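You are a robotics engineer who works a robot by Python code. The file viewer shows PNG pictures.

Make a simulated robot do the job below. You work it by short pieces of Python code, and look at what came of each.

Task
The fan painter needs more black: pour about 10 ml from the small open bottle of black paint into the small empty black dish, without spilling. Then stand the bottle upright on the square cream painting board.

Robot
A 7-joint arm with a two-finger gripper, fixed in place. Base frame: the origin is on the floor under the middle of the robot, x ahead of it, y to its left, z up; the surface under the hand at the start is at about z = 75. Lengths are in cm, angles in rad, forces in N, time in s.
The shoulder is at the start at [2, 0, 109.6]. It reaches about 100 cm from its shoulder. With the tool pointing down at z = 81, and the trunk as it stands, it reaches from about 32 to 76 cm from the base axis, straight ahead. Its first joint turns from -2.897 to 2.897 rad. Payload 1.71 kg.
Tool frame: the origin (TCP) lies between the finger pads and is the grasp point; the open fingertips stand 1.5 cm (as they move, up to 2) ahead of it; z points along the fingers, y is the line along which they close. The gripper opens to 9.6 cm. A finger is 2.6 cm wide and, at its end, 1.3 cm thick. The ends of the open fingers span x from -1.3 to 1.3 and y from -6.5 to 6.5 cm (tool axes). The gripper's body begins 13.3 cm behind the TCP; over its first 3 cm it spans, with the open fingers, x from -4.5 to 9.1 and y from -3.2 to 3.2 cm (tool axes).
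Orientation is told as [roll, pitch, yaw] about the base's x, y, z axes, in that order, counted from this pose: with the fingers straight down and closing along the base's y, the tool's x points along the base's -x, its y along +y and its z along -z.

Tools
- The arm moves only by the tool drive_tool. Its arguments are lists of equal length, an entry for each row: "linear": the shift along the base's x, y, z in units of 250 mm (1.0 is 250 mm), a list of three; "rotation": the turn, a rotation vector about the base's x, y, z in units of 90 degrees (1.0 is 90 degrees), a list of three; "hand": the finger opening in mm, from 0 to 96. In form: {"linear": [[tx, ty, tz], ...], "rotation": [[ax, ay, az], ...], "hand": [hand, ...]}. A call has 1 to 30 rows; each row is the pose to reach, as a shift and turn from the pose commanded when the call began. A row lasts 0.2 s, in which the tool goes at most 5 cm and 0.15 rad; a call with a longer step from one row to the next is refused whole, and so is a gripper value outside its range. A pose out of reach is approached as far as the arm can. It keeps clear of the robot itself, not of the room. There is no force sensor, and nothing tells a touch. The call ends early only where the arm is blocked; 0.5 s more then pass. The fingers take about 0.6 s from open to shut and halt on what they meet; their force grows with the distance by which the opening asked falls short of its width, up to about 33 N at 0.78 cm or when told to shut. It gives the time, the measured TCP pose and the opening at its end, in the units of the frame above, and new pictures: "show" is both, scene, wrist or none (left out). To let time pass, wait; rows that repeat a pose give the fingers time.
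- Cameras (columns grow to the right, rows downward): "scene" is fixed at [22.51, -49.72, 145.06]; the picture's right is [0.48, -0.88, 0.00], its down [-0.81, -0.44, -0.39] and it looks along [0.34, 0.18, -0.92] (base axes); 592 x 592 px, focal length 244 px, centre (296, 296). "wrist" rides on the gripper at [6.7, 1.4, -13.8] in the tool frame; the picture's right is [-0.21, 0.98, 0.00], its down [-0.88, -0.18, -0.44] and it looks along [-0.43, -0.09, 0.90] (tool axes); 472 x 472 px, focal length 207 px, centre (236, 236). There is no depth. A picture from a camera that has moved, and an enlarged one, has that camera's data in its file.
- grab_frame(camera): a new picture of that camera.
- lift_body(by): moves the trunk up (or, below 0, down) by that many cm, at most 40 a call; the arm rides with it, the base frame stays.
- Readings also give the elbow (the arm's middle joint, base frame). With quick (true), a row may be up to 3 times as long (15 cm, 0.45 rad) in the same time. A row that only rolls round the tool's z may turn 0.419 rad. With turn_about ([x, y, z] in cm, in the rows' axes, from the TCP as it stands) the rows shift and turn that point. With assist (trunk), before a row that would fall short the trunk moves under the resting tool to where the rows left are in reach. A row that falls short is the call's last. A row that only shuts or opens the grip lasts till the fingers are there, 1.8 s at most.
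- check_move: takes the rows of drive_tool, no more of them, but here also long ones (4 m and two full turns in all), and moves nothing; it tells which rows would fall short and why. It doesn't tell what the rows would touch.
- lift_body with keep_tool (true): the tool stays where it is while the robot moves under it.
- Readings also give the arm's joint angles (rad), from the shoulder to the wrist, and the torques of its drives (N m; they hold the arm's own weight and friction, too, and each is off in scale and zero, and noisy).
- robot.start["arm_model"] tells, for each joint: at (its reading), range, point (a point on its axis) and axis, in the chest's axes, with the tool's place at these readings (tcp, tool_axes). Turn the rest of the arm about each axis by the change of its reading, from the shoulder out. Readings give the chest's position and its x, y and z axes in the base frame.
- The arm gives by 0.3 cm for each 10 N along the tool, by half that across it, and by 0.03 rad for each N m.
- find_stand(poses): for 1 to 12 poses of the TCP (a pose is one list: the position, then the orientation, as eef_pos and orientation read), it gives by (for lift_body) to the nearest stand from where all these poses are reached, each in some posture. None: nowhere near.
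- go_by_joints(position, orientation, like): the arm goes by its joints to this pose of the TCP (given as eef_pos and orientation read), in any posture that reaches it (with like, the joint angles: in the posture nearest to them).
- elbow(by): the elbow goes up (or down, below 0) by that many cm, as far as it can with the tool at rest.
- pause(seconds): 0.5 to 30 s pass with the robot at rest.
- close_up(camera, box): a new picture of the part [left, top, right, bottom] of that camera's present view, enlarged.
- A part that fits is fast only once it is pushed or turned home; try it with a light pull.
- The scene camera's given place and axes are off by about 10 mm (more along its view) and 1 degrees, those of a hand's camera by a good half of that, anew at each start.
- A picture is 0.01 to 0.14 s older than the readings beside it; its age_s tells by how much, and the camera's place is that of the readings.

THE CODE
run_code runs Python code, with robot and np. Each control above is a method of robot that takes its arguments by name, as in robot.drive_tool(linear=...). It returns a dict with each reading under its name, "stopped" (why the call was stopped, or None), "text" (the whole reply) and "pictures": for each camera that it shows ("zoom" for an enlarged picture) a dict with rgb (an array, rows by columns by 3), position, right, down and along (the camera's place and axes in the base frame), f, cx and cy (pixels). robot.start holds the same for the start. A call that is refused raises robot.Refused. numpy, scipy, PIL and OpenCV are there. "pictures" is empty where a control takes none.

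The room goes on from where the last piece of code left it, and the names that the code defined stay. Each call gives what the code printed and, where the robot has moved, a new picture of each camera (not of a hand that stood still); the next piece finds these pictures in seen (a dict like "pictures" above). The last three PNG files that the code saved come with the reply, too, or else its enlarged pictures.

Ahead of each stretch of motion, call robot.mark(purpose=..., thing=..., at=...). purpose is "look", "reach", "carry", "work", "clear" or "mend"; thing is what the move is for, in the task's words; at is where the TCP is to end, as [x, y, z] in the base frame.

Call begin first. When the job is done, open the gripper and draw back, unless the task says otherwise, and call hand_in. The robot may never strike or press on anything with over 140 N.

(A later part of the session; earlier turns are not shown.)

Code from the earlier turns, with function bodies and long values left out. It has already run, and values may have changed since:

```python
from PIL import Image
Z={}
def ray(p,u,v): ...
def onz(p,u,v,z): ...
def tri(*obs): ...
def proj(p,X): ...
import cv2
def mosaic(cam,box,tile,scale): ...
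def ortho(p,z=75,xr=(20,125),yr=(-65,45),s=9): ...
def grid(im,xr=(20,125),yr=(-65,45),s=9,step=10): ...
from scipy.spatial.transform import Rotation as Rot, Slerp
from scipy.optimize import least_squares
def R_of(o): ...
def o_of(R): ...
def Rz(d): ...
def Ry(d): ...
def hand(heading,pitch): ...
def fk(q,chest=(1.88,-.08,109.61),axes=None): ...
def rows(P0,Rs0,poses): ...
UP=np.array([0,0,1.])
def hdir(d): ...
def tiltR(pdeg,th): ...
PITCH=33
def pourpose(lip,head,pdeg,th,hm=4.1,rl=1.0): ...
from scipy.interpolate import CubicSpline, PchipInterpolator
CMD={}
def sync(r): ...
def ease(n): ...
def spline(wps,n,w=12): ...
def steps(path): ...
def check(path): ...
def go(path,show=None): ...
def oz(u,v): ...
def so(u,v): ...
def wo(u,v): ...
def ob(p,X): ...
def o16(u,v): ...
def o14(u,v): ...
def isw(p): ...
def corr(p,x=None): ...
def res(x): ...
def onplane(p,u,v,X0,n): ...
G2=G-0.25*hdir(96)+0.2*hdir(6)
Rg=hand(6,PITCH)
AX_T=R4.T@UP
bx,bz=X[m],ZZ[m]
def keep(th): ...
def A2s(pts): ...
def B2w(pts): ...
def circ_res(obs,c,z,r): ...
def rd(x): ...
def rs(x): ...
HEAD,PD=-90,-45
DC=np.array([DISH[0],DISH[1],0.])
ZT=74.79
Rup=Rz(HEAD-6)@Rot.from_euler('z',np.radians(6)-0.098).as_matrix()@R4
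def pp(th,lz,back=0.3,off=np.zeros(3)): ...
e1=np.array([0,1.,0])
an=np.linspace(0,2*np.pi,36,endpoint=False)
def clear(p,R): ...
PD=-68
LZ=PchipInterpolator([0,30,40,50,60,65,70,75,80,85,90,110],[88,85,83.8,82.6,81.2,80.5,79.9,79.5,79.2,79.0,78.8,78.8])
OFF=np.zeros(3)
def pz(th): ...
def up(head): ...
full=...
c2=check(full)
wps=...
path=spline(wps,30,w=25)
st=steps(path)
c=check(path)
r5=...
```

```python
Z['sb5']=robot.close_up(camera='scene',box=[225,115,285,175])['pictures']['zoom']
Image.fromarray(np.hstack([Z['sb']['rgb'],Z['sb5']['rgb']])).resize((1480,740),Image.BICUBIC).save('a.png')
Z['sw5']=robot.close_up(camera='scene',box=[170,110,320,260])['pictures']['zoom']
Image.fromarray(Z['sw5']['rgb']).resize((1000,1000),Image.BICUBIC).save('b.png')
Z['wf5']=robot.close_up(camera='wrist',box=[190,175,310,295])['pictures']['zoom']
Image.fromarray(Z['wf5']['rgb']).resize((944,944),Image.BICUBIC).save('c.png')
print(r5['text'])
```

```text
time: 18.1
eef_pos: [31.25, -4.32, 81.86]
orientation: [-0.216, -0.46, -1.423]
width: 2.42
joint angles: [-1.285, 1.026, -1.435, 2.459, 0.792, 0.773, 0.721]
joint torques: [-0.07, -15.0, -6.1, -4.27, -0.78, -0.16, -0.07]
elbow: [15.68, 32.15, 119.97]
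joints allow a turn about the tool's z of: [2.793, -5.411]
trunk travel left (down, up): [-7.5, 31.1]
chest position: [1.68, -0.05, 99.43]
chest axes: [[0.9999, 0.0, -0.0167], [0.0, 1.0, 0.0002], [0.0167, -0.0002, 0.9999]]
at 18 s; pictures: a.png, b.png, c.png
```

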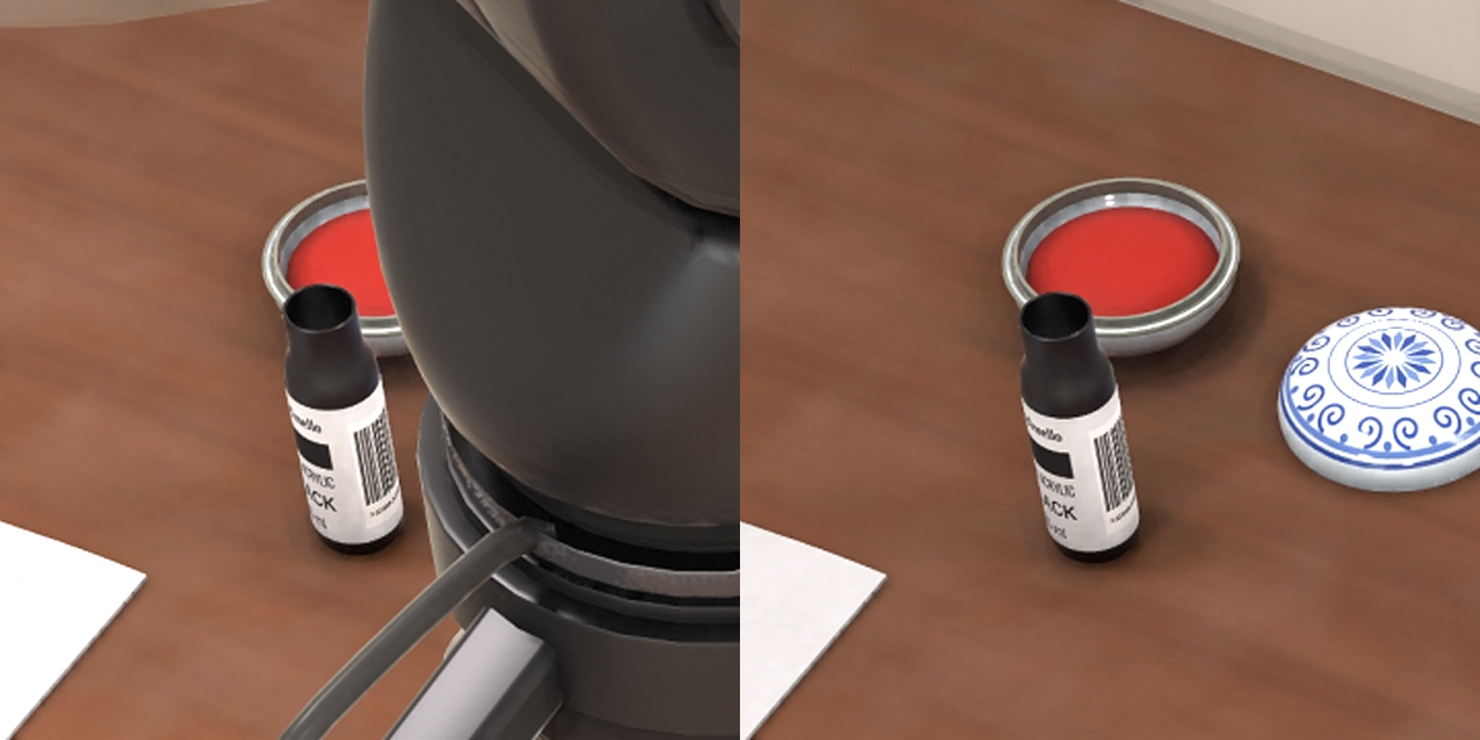

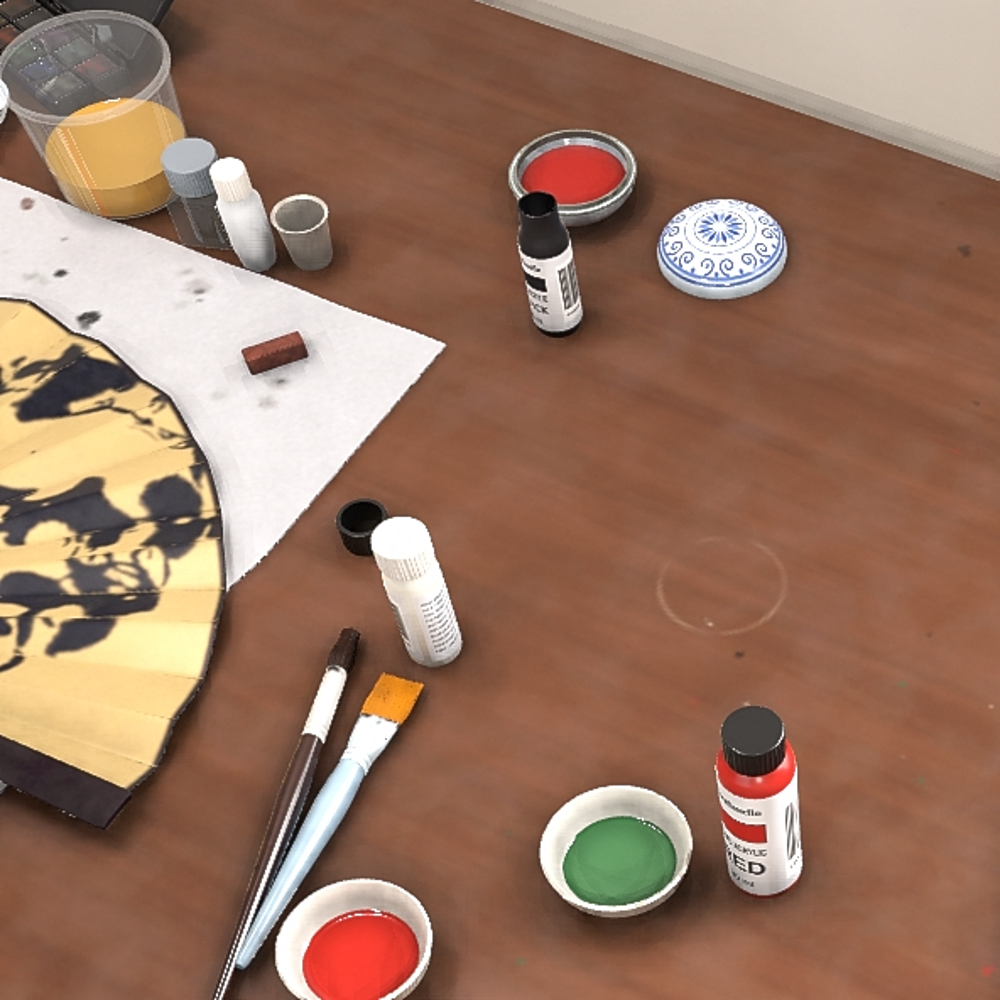

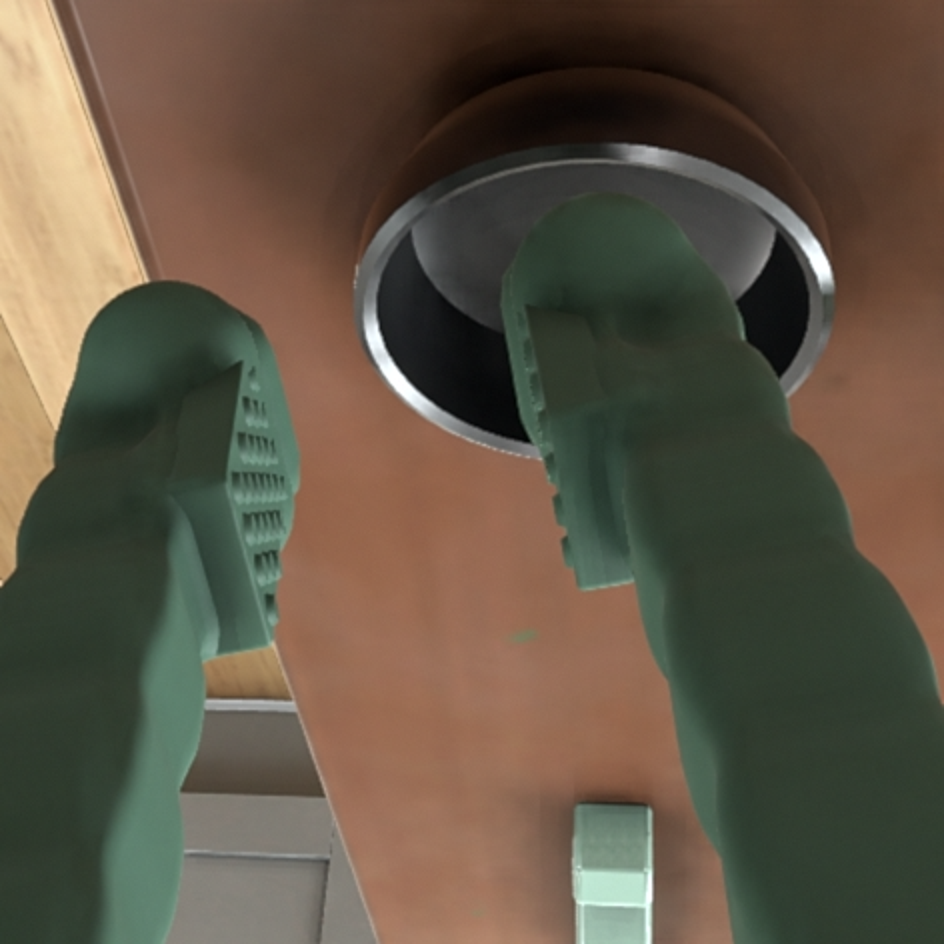

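```python
print(sorted(set(repr(h) for h in rows(CMD['p'],CMD['R'],path)['hand'])))
a=cv2.cvtColor(Z['sb']['rgb'],cv2.COLOR_RGB2GRAY).astype(np.float32);b=cv2.cvtColor(Z['sb5']['rgb'],cv2.COLOR_RGB2GRAY).astype(np.float32)
def match(a,b,box,m=20):
    l,t,r_,bt=box
    R=cv2.matchTemplate(b[t-m:bt+m,l-m:r_+m],a[t:bt,l:r_],cv2.TM_CCOEFF_NORMED)
    R=cv2.resize(R,None,fx=10,fy=10,interpolation=cv2.INTER_CUBIC);_,mx,_,loc=cv2.minMaxLoc(R)
    return (np.array(loc)+.5)/10-.5-m,mx
for nm,box,z,uv in(('label',(228,310,322,440),77.5,(272,370)),('mouth',(225,238,288,300),82.3,(256,247)),('paper',(40,430,140,520),74.9,(117,460))):
    d,mx=match(a,b,box);print(nm,d,mx,onz(corr(Z['sb5']),*(np.array(uv)+d),z)-onz(corr(Z['sb']),*uv,z))
```

```text
['24.0']
label [-2.95  6.45] 0.896506667137146 [-0.38368409 -0.10037706  0.        ]
mouth [-3.35  6.45] 0.9343326687812805 [-0.38359702 -0.08885552  0.        ]
paper [-0.25  0.05] 0.9996677041053772 [-0.00737029  0.0076948   0.        ]
at 18 s; pictures: none, as the robot has not moved
```

```python
G3=np.array([95.12,9.85,78.1])
robot.mark(purpose='mend',thing='small open bottle of black paint',at=[float(v) for v in G3])
wps=[([42,-3,88.5],tiltR(PD,6)@up(-73),36),([60,1.5,90.5],up(-34),50),([80,7.6,88.5],hand(2,PITCH),60),([88.5,9.15,83.6],hand(6,PITCH),60)]
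path=spline(wps,30,w=25)
st=steps(path);print(st);c=check(path+[(G3,Rg,48)][:0]);print(c, check(wps+[(G3,Rg,48)]))
cam=np.array([p+R@[8,1.4,-14.3] for p,R,h in path]);print(np.round(cam[-14:],1).tolist())
if c.startswith('every') and st[0]<4.9 and st[1]<.148:
    r=go(path);r6=r
    Z['w6']=robot.close_up(camera='wrist',box=[186,140,296,250])['pictures']['zoom']
    Image.fromarray(Z['w6']['rgb']).resize((944,944),Image.BICUBIC).save('a.png')
```

```text
(np.float64(3.2148242428316736), 0.12731854221299505)
every row is in reach every row is in reach
[[49.2, 10.9, 91.6], [51.4, 10.2, 91.5], [53.7, 9.5, 91.2], [56.2, 9.0, 90.9], [58.7, 8.7, 90.5], [61.1, 8.5, 90.0], [63.4, 8.4, 89.6], [65.6, 8.5, 88.9], [67.5, 8.6, 87.9], [69.1, 8.7, 86.8], [70.4, 8.8, 85.9], [71.3, 8.8, 85.2], [71.9, 8.8, 84.8], [72.1, 8.8, 84.7]]
t 25.0 stopped None pos [88.36, 9.26, 83.64] err [-0.14  0.11  0.04] [ 0.06 -0.   -0.17] w 6.04 q [-0.178, 0.998, -0.124, 1.3, -0.272, -0.173, 0.361]
at 25 s; pictures: scene, wrist, a.png
```

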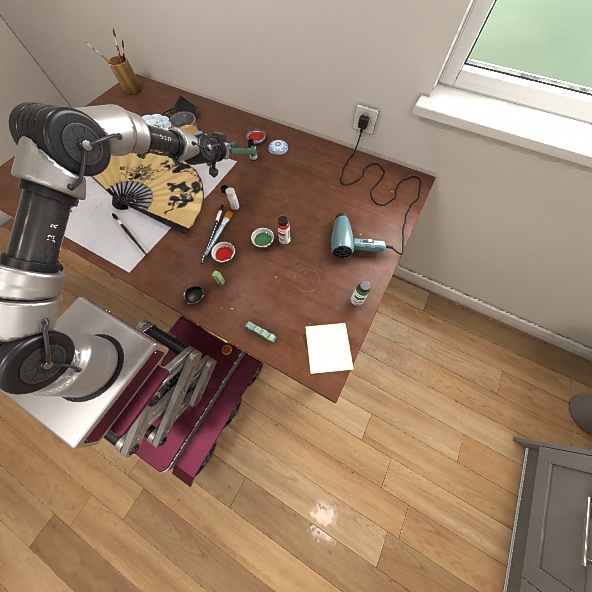

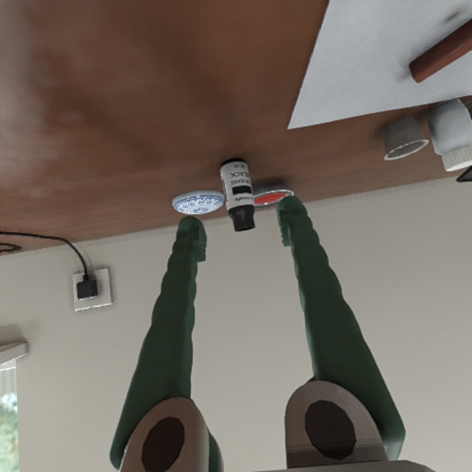

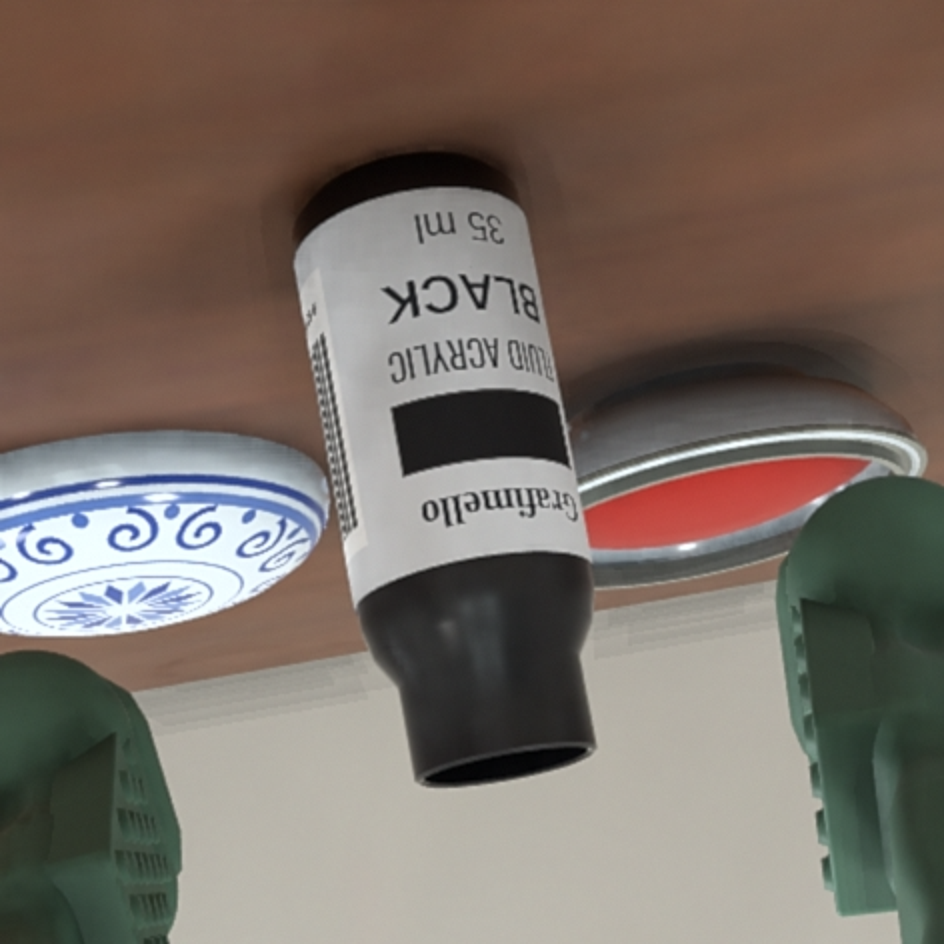

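```python
w=corr(Z['w6'])
print(tri((w,253,382),(corr(Z['sb5']),252.7,253.5)),onz(w,253,382,82.3),onz(w,204,108,ZT))
P5=np.array(r5['eef_pos']);R5=R_of(r5['orientation']);w=corr(Z['wf5'])
for nm,a,b in(('near -x',(270,645),(582,590)),('near +x',(228,485),(556,412)),('far +x',(243,362),(527,305))):
    f=lambda x:np.r_[proj(w,P5+R5@[x[0],-x[2],x[1]])-np.array(a)/2,proj(w,P5+R5@[x[0],x[2],x[1]])-np.array(b)/2]
    s=least_squares(f,[0,0,1.2]);print(nm,s.x.round(2),s.fun.round(1))
    for hw in (1.21,1.3):
        s=least_squares(lambda x:f([x[0],x[1],hw]),[0,0]);print('   ',hw,s.x.round(2),s.fun.round(1))
ws=corr(Z['s5'])
for nm,uv,y in(('scene near -x',(280,256),1.3),('scene far -x',(332,303),1.3),('near +x',(232,264),1.3)):
    print(nm,(R5.T@(onplane(ws,uv[0]/1.5,uv[1]/1.5,P5+R5@[0,y,0],R5[:,1])-P5)).round(2))
im=cv2.resize(Z['s5']['rgb'],(1184,1184),interpolation=cv2.INTER_CUBIC)
for s_ in(-1,1):
    for x in(-1,0,1):
        for z in(-1,0,1):
            u=proj(ws,P5+R5@[x,s_*1.21,z])*2;cv2.circle(im,(int(u[0]),int(u[1])),3,(255,0,0) if x==z==0 else (255,255,0),-1)
Image.fromarray(im[250:720,130:600]).resize((940,940)).save('a.png')
```

```text
(array([94.81,  9.94, 82.35]), [0.06, 0.06]) [95.38695709 10.00949552 82.3       ] [95.20274784 10.07064874 74.79      ]
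near -x [ 0.94 -4.71  1.08] [ 0.1  0.6 -0.1 -0.6]
    1.21 [ 0.47 -3.91] [ 1.7  0.2  6.4 -1.8]
    1.3 [ 0.12 -3.31] [ 3.1 -0.  10.4 -2.6]
near +x [ 2.07 -4.36  1.13] [-0.4 -2.3  0.4  2.3]
    1.21 [ 1.85 -3.87] [ 0.6 -2.5  4.5  1.5]
    1.3 [ 1.58 -3.27] [ 1.9 -2.8  8.7  0.7]
far +x [ 2.14 -2.36  1.13] [-0. -0.  0.  0.]
    1.21 [ 1.92 -1.78] [ 0.9 -0.2  3.5 -0.6]
    1.3 [ 1.66 -1.06] [ 2.  -0.4  7.1 -1.3]
scene near -x [-1.99  1.3  -2.48]
scene far -x [-2.37  1.3  -0.81]
near +x [ 0.88  1.3  -1.93]
at 25 s; pictures: a.png
```

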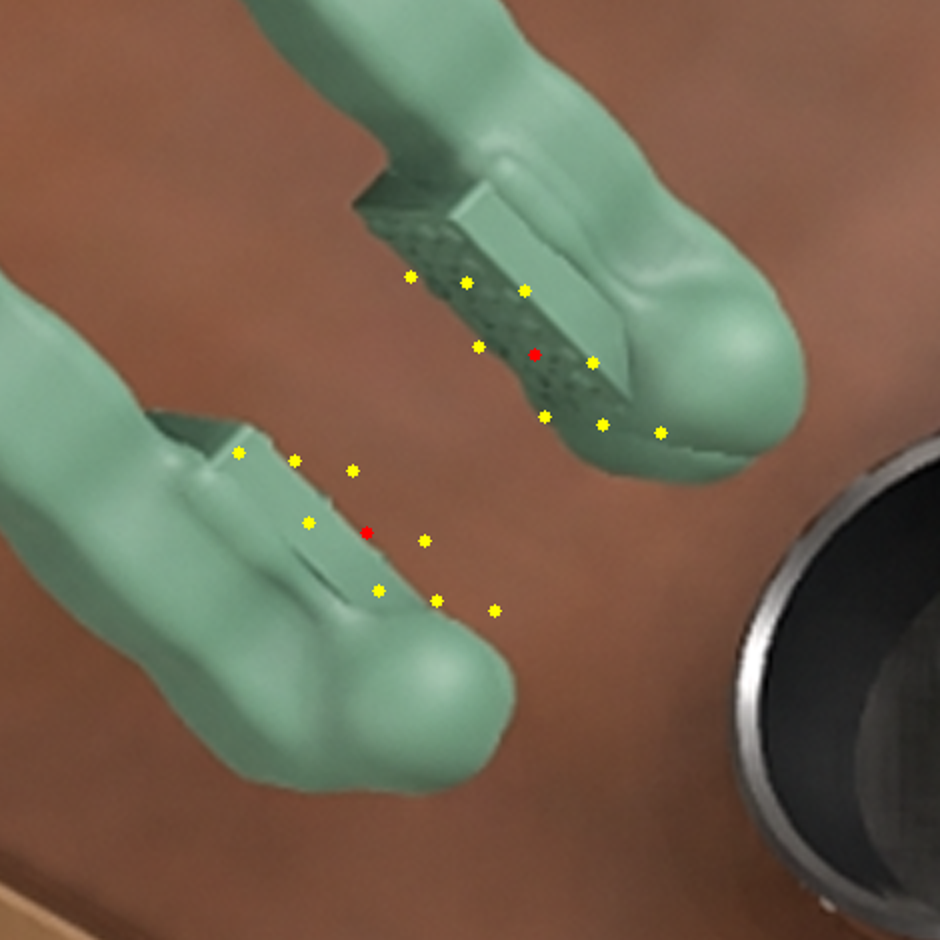

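```python
G3=np.array([95.4,9.9,78.1])
robot.mark(purpose='mend',thing='small open bottle of black paint',at=[float(v) for v in G3])
path=spline([(G3,Rg,46)],8)+[(G3,Rg,38),(G3,Rg,31),(G3,Rg,0)]
print(steps(path));c=check(path);print(c)
if c.startswith('every'):
    r=go(path);r7=r;print(r['text'])
    Z['w7']=robot.close_up(camera='wrist',box=[156,140,336,320])['pictures']['zoom']
    Image.fromarray(Z['w7']['rgb']).resize((944,944),Image.BICUBIC).save('a.png')
    Z['s7']=robot.close_up(camera='scene',box=[225,115,285,175])['pictures']['zoom']
    Image.fromarray(Z['s7']['rgb']).resize((888,888),Image.BICUBIC).save('b.png')
```

```text
(np.float64(1.694454870024498), 4.669794270608361e-17)
every row is in reach
t 28.9 stopped None pos [95.24, 9.94, 78.13] err [-0.16  0.04  0.03] [ 0.12  0.41 -0.03] w 2.81 q [-0.099, 1.285, 0.026, 0.819, -0.344, 0.037, 0.323]
time: 28.9
eef_pos: [95.24, 9.94, 78.13]
orientation: [0.005, -0.988, 0.1]
width: 2.81
joint angles: [-0.099, 1.285, 0.026, 0.819, -0.344, 0.037, 0.323]
joint torques: [-0.05, -30.7, 1.48, -8.6, -0.38, -1.0, -0.13]
elbow: [41.43, 4.13, 107.34]
joints allow a turn about the tool's z of: [3.84, -3.84]
trunk travel left (down, up): [-7.5, 31.1]
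chest position: [1.68, -0.03, 99.38]
chest axes: [[0.9999, 0.0, -0.0167], [0.0, 1.0, 0.0], [0.0167, 0.0, 0.9999]]
at 29 s; pictures: scene, wrist, a.png, b.png
```

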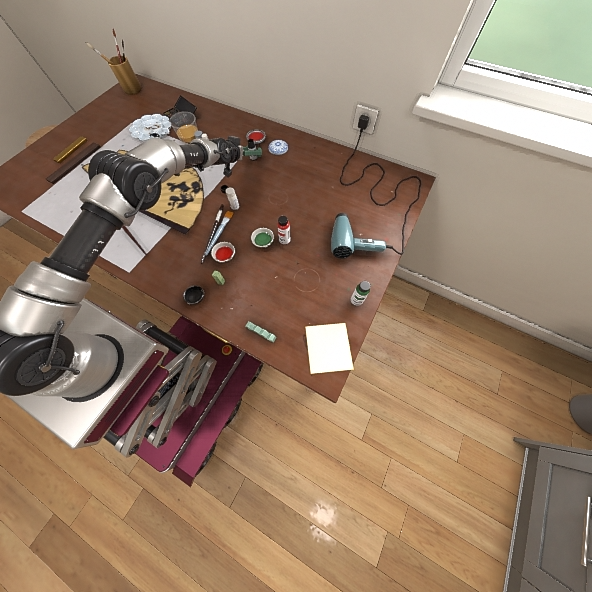

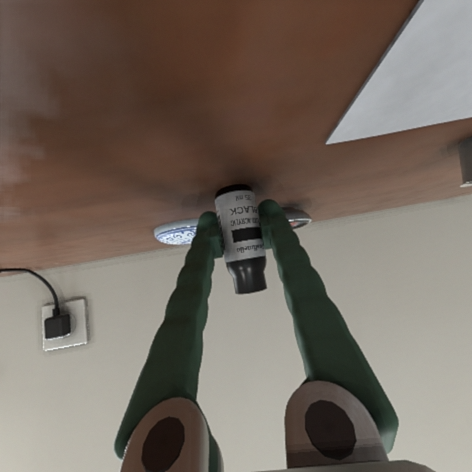

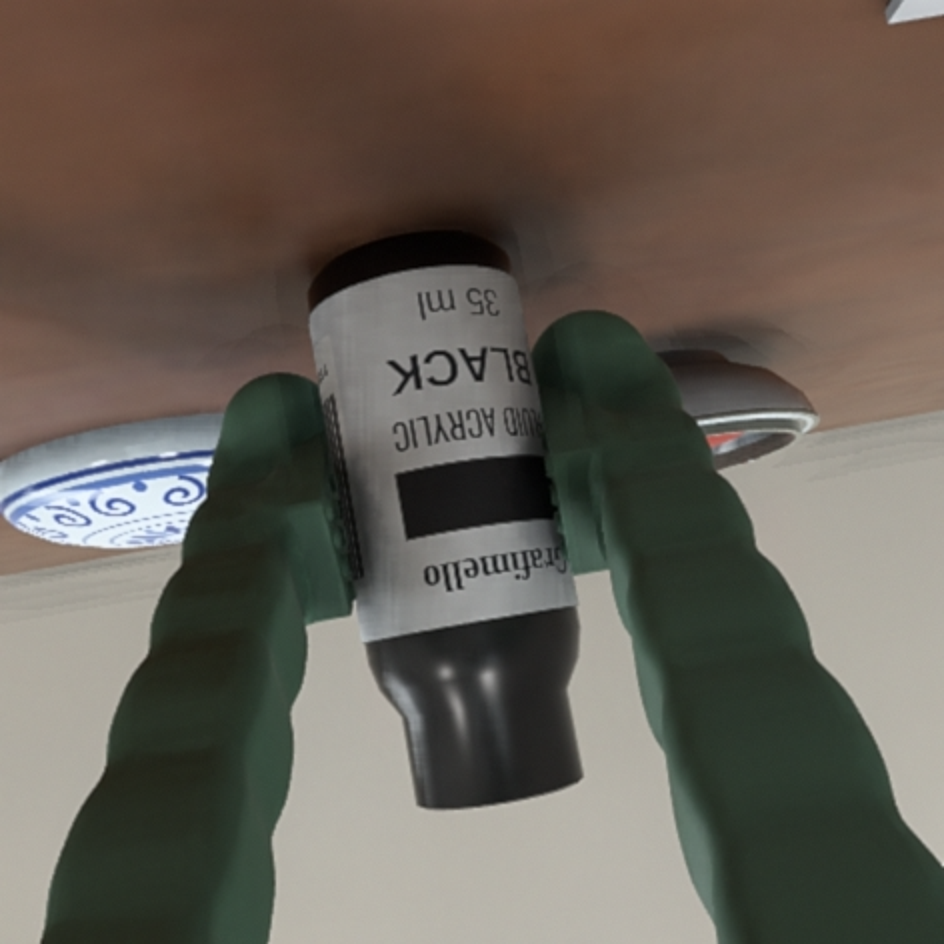

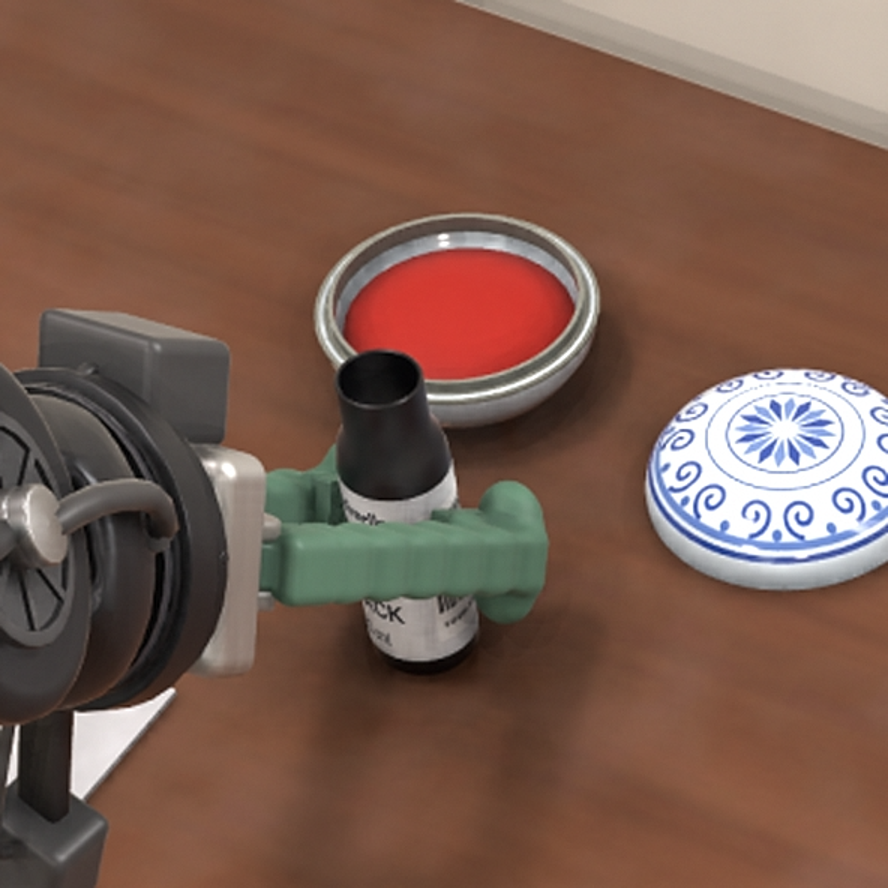

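```python
L1=G3+[-.5,-.05,3]
robot.mark(purpose='carry',thing='small open bottle of black paint',at=[float(v) for v in L1])
r=go(spline([(L1,Rg,0)],6));r8=r;print(r['text'])
Z['w8']=robot.close_up(camera='wrist',box=[156,140,336,320])['pictures']['zoom']
Image.fromarray(Z['w8']['rgb']).resize((944,944),Image.BICUBIC).save('a.png')
```

```text
t 30.4 stopped None pos [94.77, 9.86, 81.08] err [-0.13  0.01 -0.02] [0.1  0.52 0.14] w 2.81 q [-0.096, 1.215, 0.03, 0.88, -0.34, 0.045, 0.318]
time: 30.4
eef_pos: [94.77, 9.86, 81.08]
orientation: [0.005, -0.986, 0.103]
width: 2.81
joint angles: [-0.096, 1.215, 0.03, 0.88, -0.34, 0.045, 0.318]
joint torques: [-0.14, -30.93, 1.71, -10.11, -0.42, -1.32, -0.17]
elbow: [40.92, 3.88, 109.96]
joints allow a turn about the tool's z of: [3.84, -3.84]
trunk travel left (down, up): [-7.5, 31.1]
chest position: [1.69, -0.04, 99.38]
chest axes: [[0.9999, 0.0, -0.0168], [0.0, 1.0, 0.0], [0.0168, 0.0, 0.9999]]
at 30 s; pictures: scene, wrist, a.png
```

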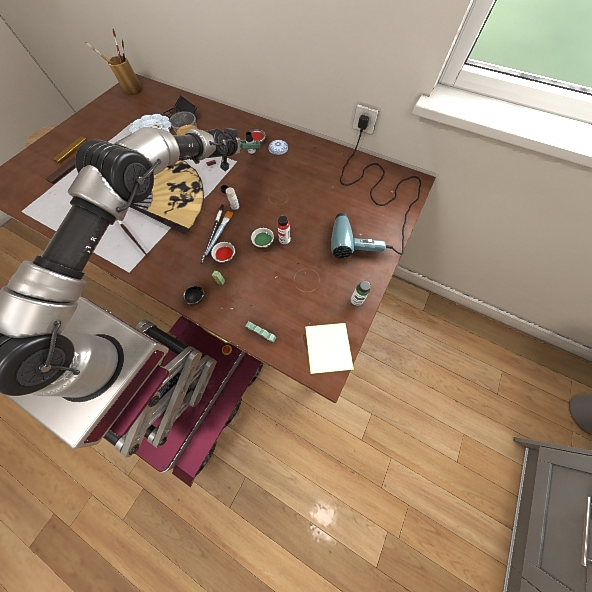

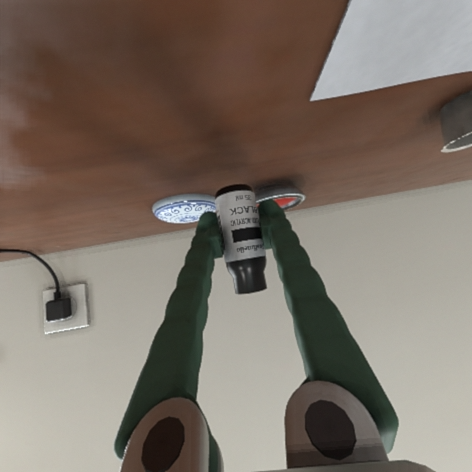

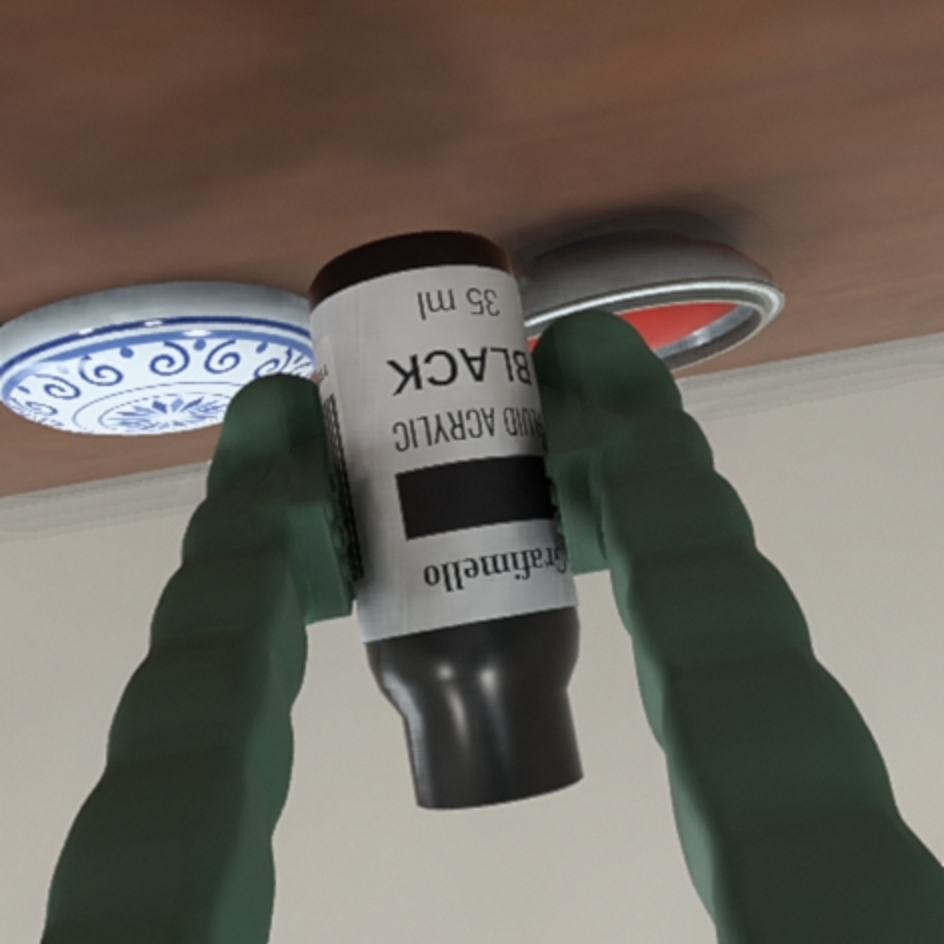

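```python
P7=np.array(r7['eef_pos']);R7=R_of(r7['orientation'])
mo=onz(corr(Z['s7']),379/1.5,378/1.5,82.3);print(mo, tri((corr(Z['s7']),379/1.5,378/1.5),(corr(Z['w7']),499.5/2,791/2)))
MOUTH_T=R7.T@(np.array([94.87,9.92,82.3])-P7);AX_T=R7.T@UP;print(MOUTH_T,AX_T)
Rup=Rot.from_euler('z',np.radians(HEAD)-r7['orientation'][2]).as_matrix()@R7
def pp(th,lz,back=0.3,off=np.zeros(3)):
    T=tiltR(PD,th);R=T@Rup
    lip=DC-back*hdir(PD)+[0,0,lz]+off
    return lip-R@MOUTH_T-T@(1.12*hdir(PD)),R,0
e2=np.cross(AX_T,e1)
BOT=np.array([MOUTH_T+(h-7.5)*AX_T+np.interp(h,[0,5.5,6.3,7.5],[1.52,1.52,1.17,1.16])*(np.cos(a)*e1+np.sin(a)*e2) for h in np.linspace(0,7.5,26) for a in an])
print([(t,*map(float,clear(*pz(t)[:2]))) for t in (32,40,50,55,60,65,70,75,80,85,90)])
wps=[(G3+[-3,-.3,7.5],Rg,0),([82,7.5,90],up(0),0),([60,1.5,91],up(-34),0),([42,-3,88.5],tiltR(PD,6)@up(-73),0),pz(32)]
path=spline(wps,30,w=25)
st=steps(path);print(st);c=check(path);print(c)
if c.startswith('every') and st[0]<4.9 and st[1]<.148:
    robot.mark(purpose='carry',thing='small open bottle of black paint',at=[float(v) for v in pz(32)[0]])
    r=go(path);r9=r
    Z['s9']=robot.close_up(camera='scene',box=[150,255,230,335])['pictures']['zoom']
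    Image.fromarray(Z['s9']['rgb']).resize((888,888),Image.BICUBIC).save('b.png')
    Z['w9']=robot.close_up(camera='wrist',box=[156,140,336,320])['pictures']['zoom']
    Image.fromarray(Z['w9']['rgb']).resize((944,944),Image.BICUBIC).save('a.png')
```

```text
[94.89020003  9.95464187 82.3       ] (array([94.73,  9.83, 82.45]), [0.01, 0.01])
[-3.27793022  0.03005827 -2.60393356] [-0.83492693  0.00275179 -0.55035393]
[(32, 1.62, 2.0), (40, 2.03, 1.5), (50, 2.25, 0.9), (55, 2.15, 0.64), (60, 1.95, 0.76), (65, 1.68, 0.71), (70, 1.42, 0.68), (75, 1.32, 0.83), (80, 1.29, 0.98), (85, 1.33, 1.15), (90, 1.35, 1.29)]
(np.float64(3.7302383512513453), 0.13298773415568987)
every row is in reach
t 36.9 stopped None pos [31.08, -4.39, 81.63] err [-0.2   0.22 -0.02] [-0.13  0.05  0.26] w 2.81 q [-1.262, 0.955, -1.379, 2.464, 0.723, 0.709, 0.791]
at 37 s; pictures: scene, wrist, b.png, a.png
```

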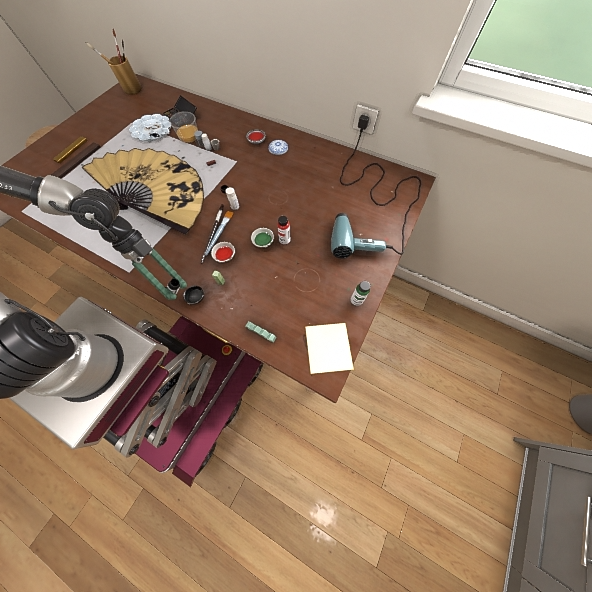

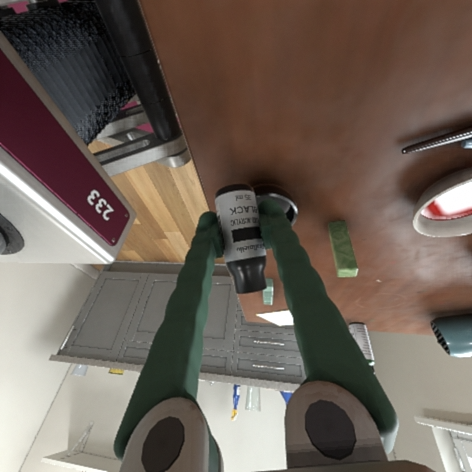

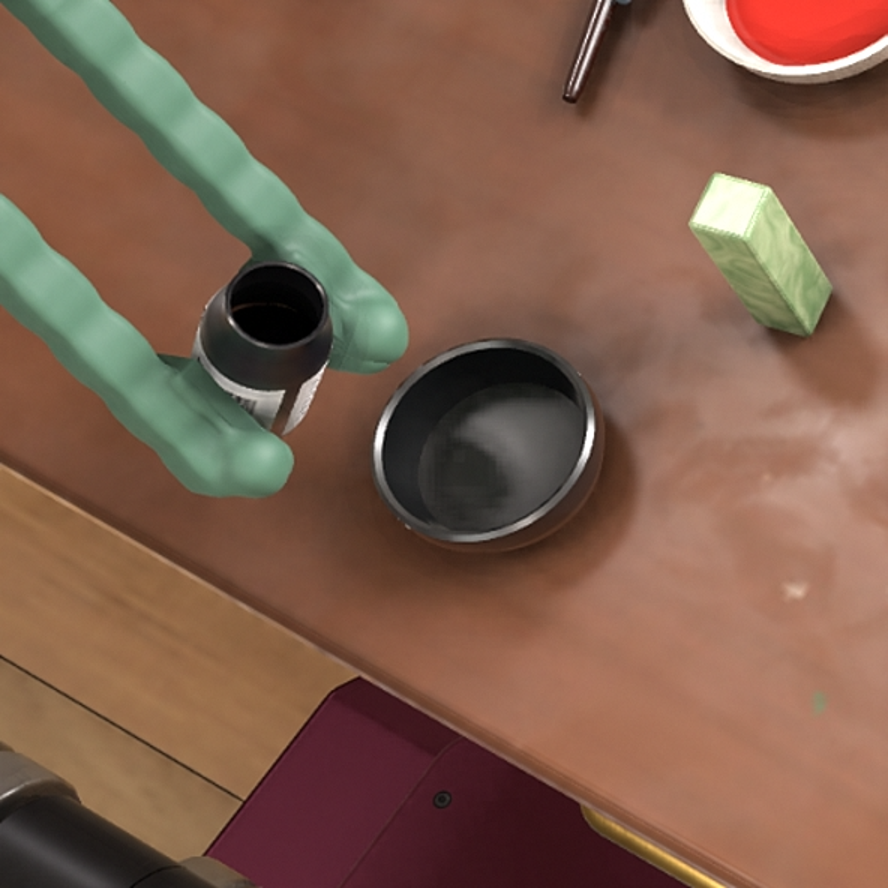

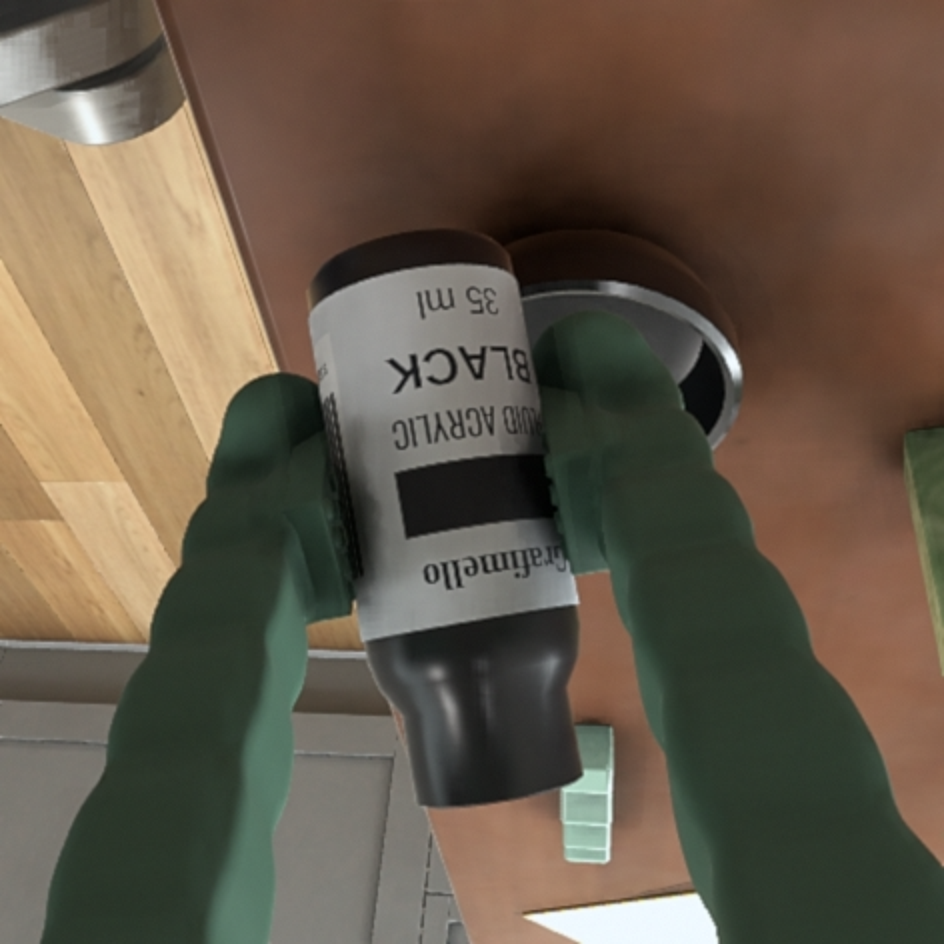

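```python
def bright(im,g=.45,k=1.0): return (255*np.clip(k*(im/255.)**g,0,1)).astype(np.uint8)
Z['m9']=robot.close_up(camera='scene',box=[163,272,187,296])['pictures']['zoom']
P9=np.array(r9['eef_pos']);R9=R_of(r9['orientation'])
im=cv2.resize(bright(Z['m9']['rgb']),(1000,1000),interpolation=cv2.INTER_CUBIC);k=1000/592
ws=corr(Z['m9'])
for a in an:
    u=proj(ws,P9+R9@(MOUTH_T+1.16*(np.cos(a)*e1+np.sin(a)*e2)))*k;cv2.circle(im,(int(u[0]),int(u[1])),2,(255,255,0),-1)
Image.fromarray(im).save('a.png')
print(tri((corr(Z['s9']),277/1.5,305/1.5),(corr(Z['w9']),499.5/2,789/2)),P9+R9@MOUTH_T)
```

```text
(array([31.85, -6.35, 85.53]), [0.03, 0.03]) [31.95528018 -6.10406022 85.34780609]
at 37 s; pictures: a.png
```

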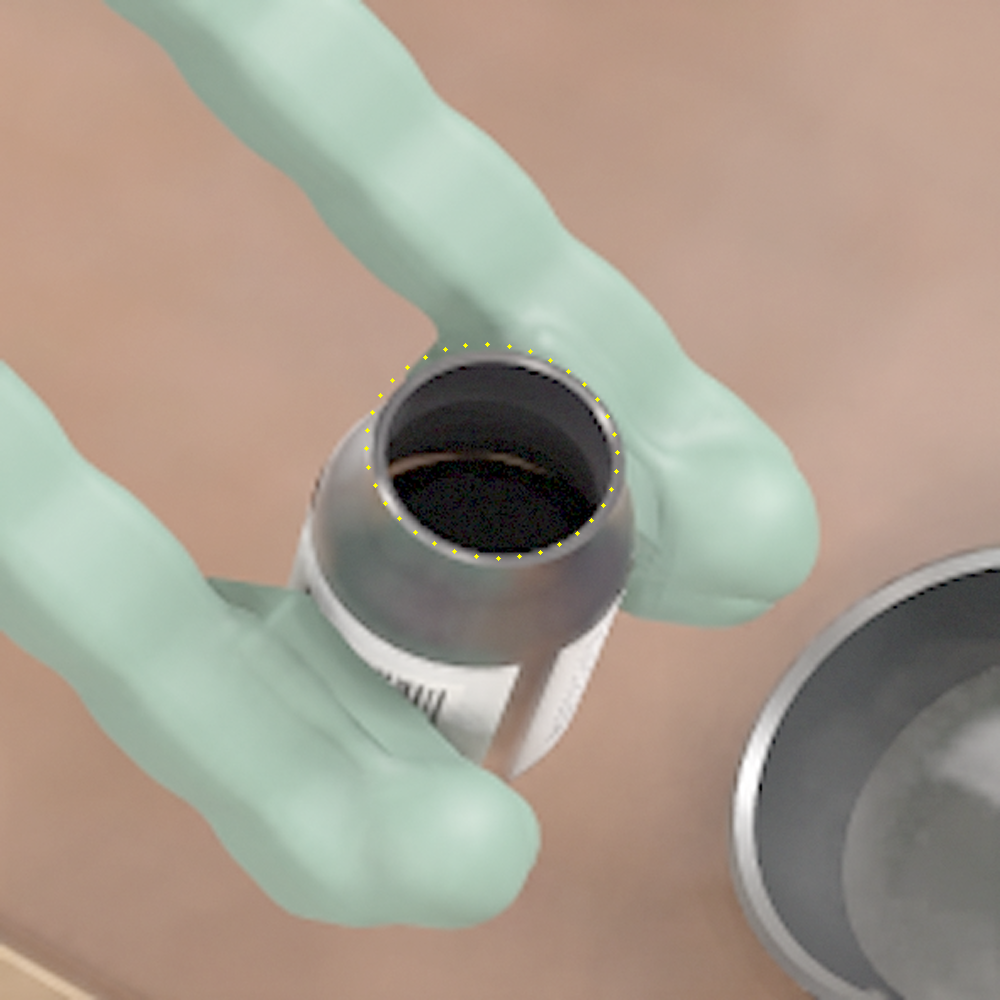

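```python
M9=np.array([31.87,-6.28,85.47]);b9=R9@AX_T
print(proj(ws,M9)*k)
def wall(p,u,v,M,b,r):
    o,d=ray(p,u,v);o2=o-M;o2=o2-b*(o2@b);d2=d-b*(d@b)
    A=d2@d2;B=2*o2@d2;C=o2@o2-r*r;t=(-B+np.sqrt(B*B-4*A*C))/(2*A);X=o+t*d;return X,7.5+(X-M)@b
def vol_at(M,b,z):
    th=np.arccos(b[2]);return (M[2]+(bz-7.5)*np.cos(th)-bx*np.sin(th)<z).sum()*.04**3
for uv in((395,471),(425,459),(470,455),(510,460),(543,470),(580,497)):
    X,h=wall(ws,uv[0]/k,uv[1]/k,M9,b9,1.42);print(uv,X.round(2),round(h,2),round(vol_at(M9,b9,X[2]),1))
for uv in((415,415),(485,400),(560,425)):
    X,h=wall(ws,uv[0]/k,uv[1]/k,M9,b9,1.06);print('neck',uv,X.round(2),round(h,2))
```

```text
[495.14269712 459.4453743 ]
(395, 471) [31.76 -3.1  82.36] 3.28 23.7
(425, 459) [32.02 -3.33 82.4 ] 3.48 24.0
(470, 455) [32.3  -3.66 82.31] 3.63 23.4
(510, 460) [32.47 -4.03 82.24] 3.78 22.8
(543, 470) [32.55 -4.42 82.22] 3.97 22.7
(580, 497) [32.5  -4.91 82.13] 4.13 22.0
neck (415, 415) [31.97 -4.81 84.94] 6.35
neck (485, 400) [32.5  -5.12 84.63] 6.35
neck (560, 425) [32.69 -5.79 84.34] 6.47
at 37 s; pictures: none, as the robot has not moved
```

```python
def tiltpath(t0,t1,n,off0=None):
    out=[]
    for e in ease(n):
        th=t0+(t1-t0)*e
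        off=OFF if off0 is None else off0+(OFF-off0)*e
        out.append(pp(th,float(LZ(th)),0.7,off))
    return out
def tilt_of(r): return float(np.degrees(np.arccos((R_of(r['orientation'])@AX_T)[2])))
def look(tag):
    Z['s'+tag]=robot.close_up(camera='scene',box=[168,273,212,317])['pictures']['zoom']
    Z['w'+tag]=robot.close_up(camera='wrist',box=[205,225,315,335])['pictures']['zoom']
    a=cv2.resize(bright(Z['s'+tag]['rgb'],.6),(900,900),interpolation=cv2.INTER_CUBIC)
    b=cv2.resize(bright(Z['w'+tag]['rgb'],.6),(900,900),interpolation=cv2.INTER_CUBIC)
    Image.fromarray(a).save('a.png');Image.fromarray(b).save('b.png')
OFF=np.array([.2,0,0])
path=tiltpath(32,67,14,np.zeros(3));print(steps(path));c=check(path);print(c)
if c.startswith('every'):
    robot.mark(purpose='work',thing='pour black paint into the small black dish',at=[float(v) for v in path[-1][0]])
    r=go(path);r10=r;print(tilt_of(r));look('10')
```

```text
(np.float64(0.29769921074845734), 0.06796515166263438)
every row is in reach
t 40.4 stopped None pos [30.82, -3.4, 79.35] err [-0.19  0.03  0.02] [ 0.05 -0.27  0.29] w 2.81 q [-0.707, 0.773, -1.093, 2.323, 0.754, 0.991, 0.387]
66.94331814844506
at 41 s; pictures: scene, wrist, a.png, b.png
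```

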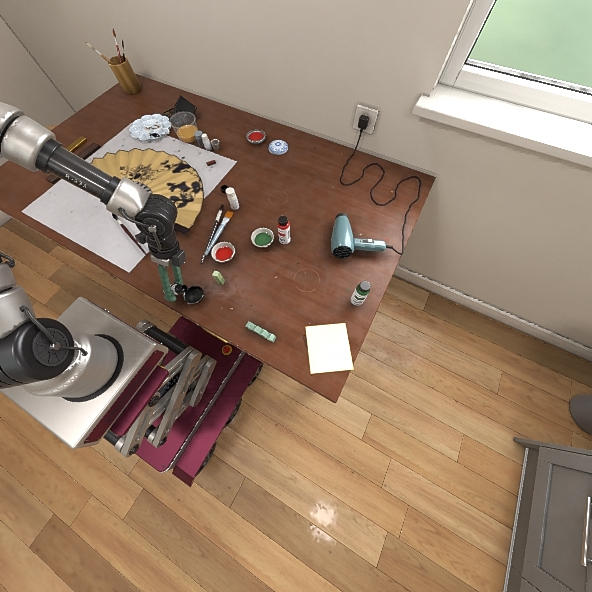

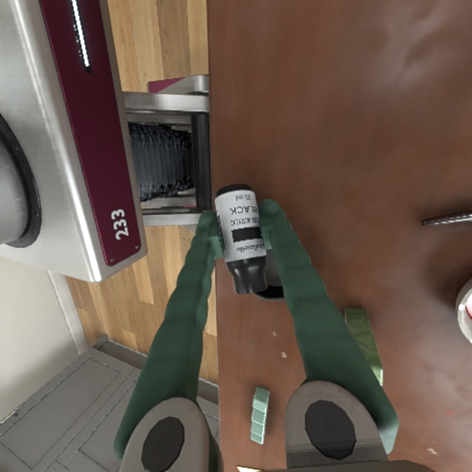

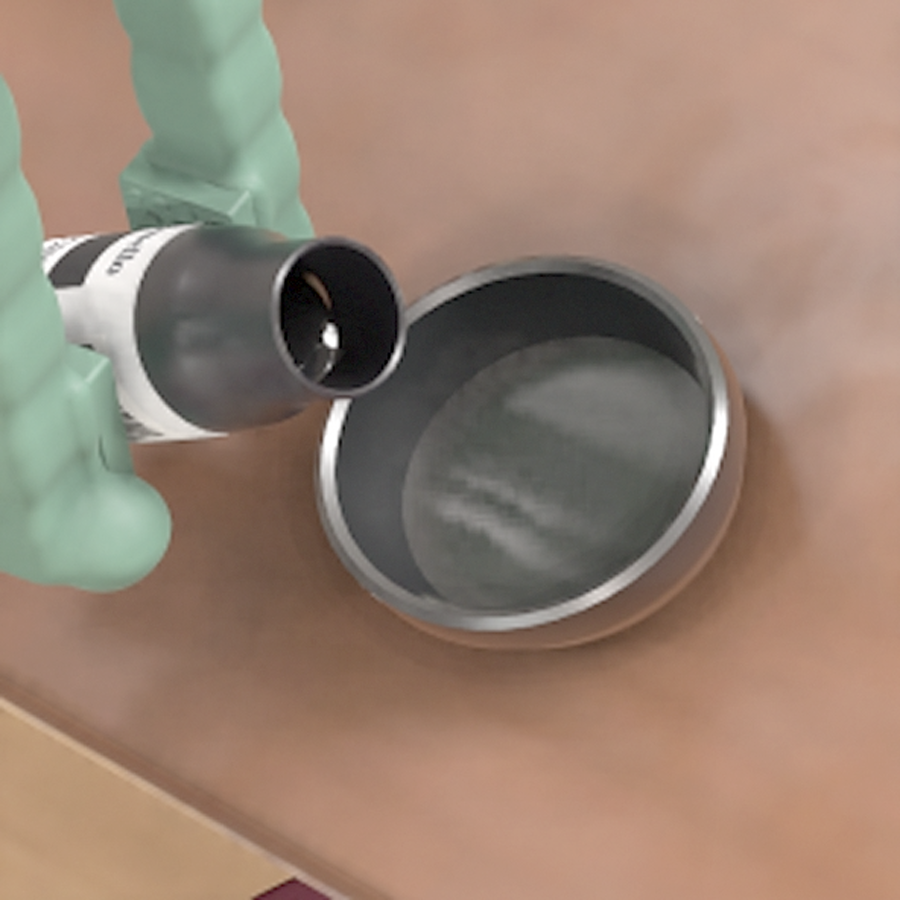

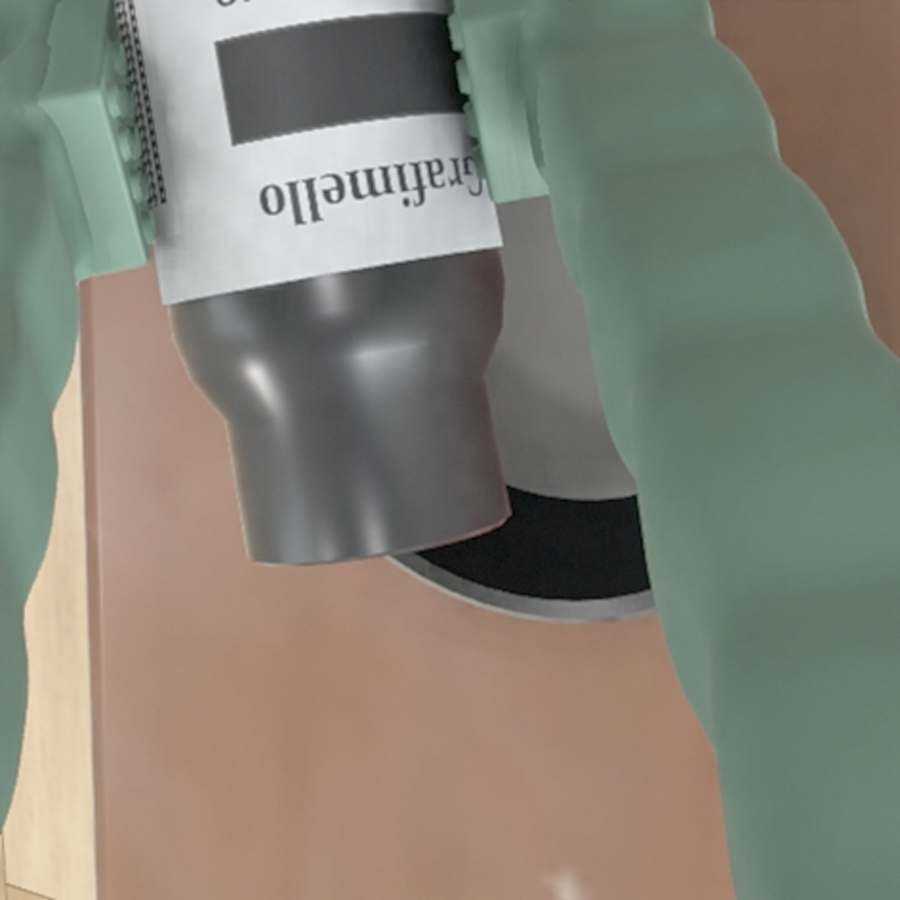

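```python
ks=900/592;kw=900/472
ws=corr(Z['s10']);ww=corr(Z['w10'])
M,e=tri((ws,338/ks,316/ks),(ww,381/kw,535/kw));b=R_of(r10['orientation'])@AX_T
print(M,e,np.array(r10['eef_pos'])+R_of(r10['orientation'])@MOUTH_T)
n=np.cross(np.cross(b,-UP),b);n/=np.linalg.norm(n);print('lip',M+1.1*n,'dish',DC)
for uv in((305,272),(322,290),(333,312),(338,340),(330,368)):
    X,h=wall(ws,uv[0]/ks,uv[1]/ks,M,b,1.06);print(uv,X.round(2),round(h,2),round(vol_at(M,b,X[2]),1))
def keep2(th): return keep(th)
```

```text
[32.28 -6.97 81.34] [0.1, 0.1] [32.35940166 -6.77315217 81.29378161]
lip [32.4425664  -7.36895582 80.32787036] dish [32.76521198 -7.86691289  0.        ]
(305, 272) [32.83 -5.61 80.58] 6.24 32.5
(322, 290) [32.76 -5.83 80.32] 6.3 29.1
(333, 312) [32.59 -6.06 80.11] 6.35 26.1
(338, 340) [32.29 -6.31 79.97] 6.4 24.2
(330, 368) [31.88 -6.48 79.95] 6.4 23.9
at 41 s; pictures: none, as the robot has not moved
```

```python
path=tiltpath(67,77,12);c=check(path);print(c)
def snap():
    q=robot.close_up(camera='scene',box=[168,273,212,317]);return q['pictures']['zoom']
if c.startswith('every'):
    robot.mark(purpose='work',thing='pour black paint into the small black dish',at=[float(v) for v in path[-1][0]])
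    r=go(path);r11=r;print(tilt_of(r));look('11')
```

```text
every row is in reach
t 46.5 stopped None pos [30.87, -3.18, 79.28] err [-0.1   0.17  0.09] [-0.15 -0.35  0.2 ] w 2.81 q [-0.552, 0.791, -1.004, 2.262, 0.747, 1.114, 0.298]
76.73147339297736
at 47 s; pictures: scene, wrist, a.png, b.png
```

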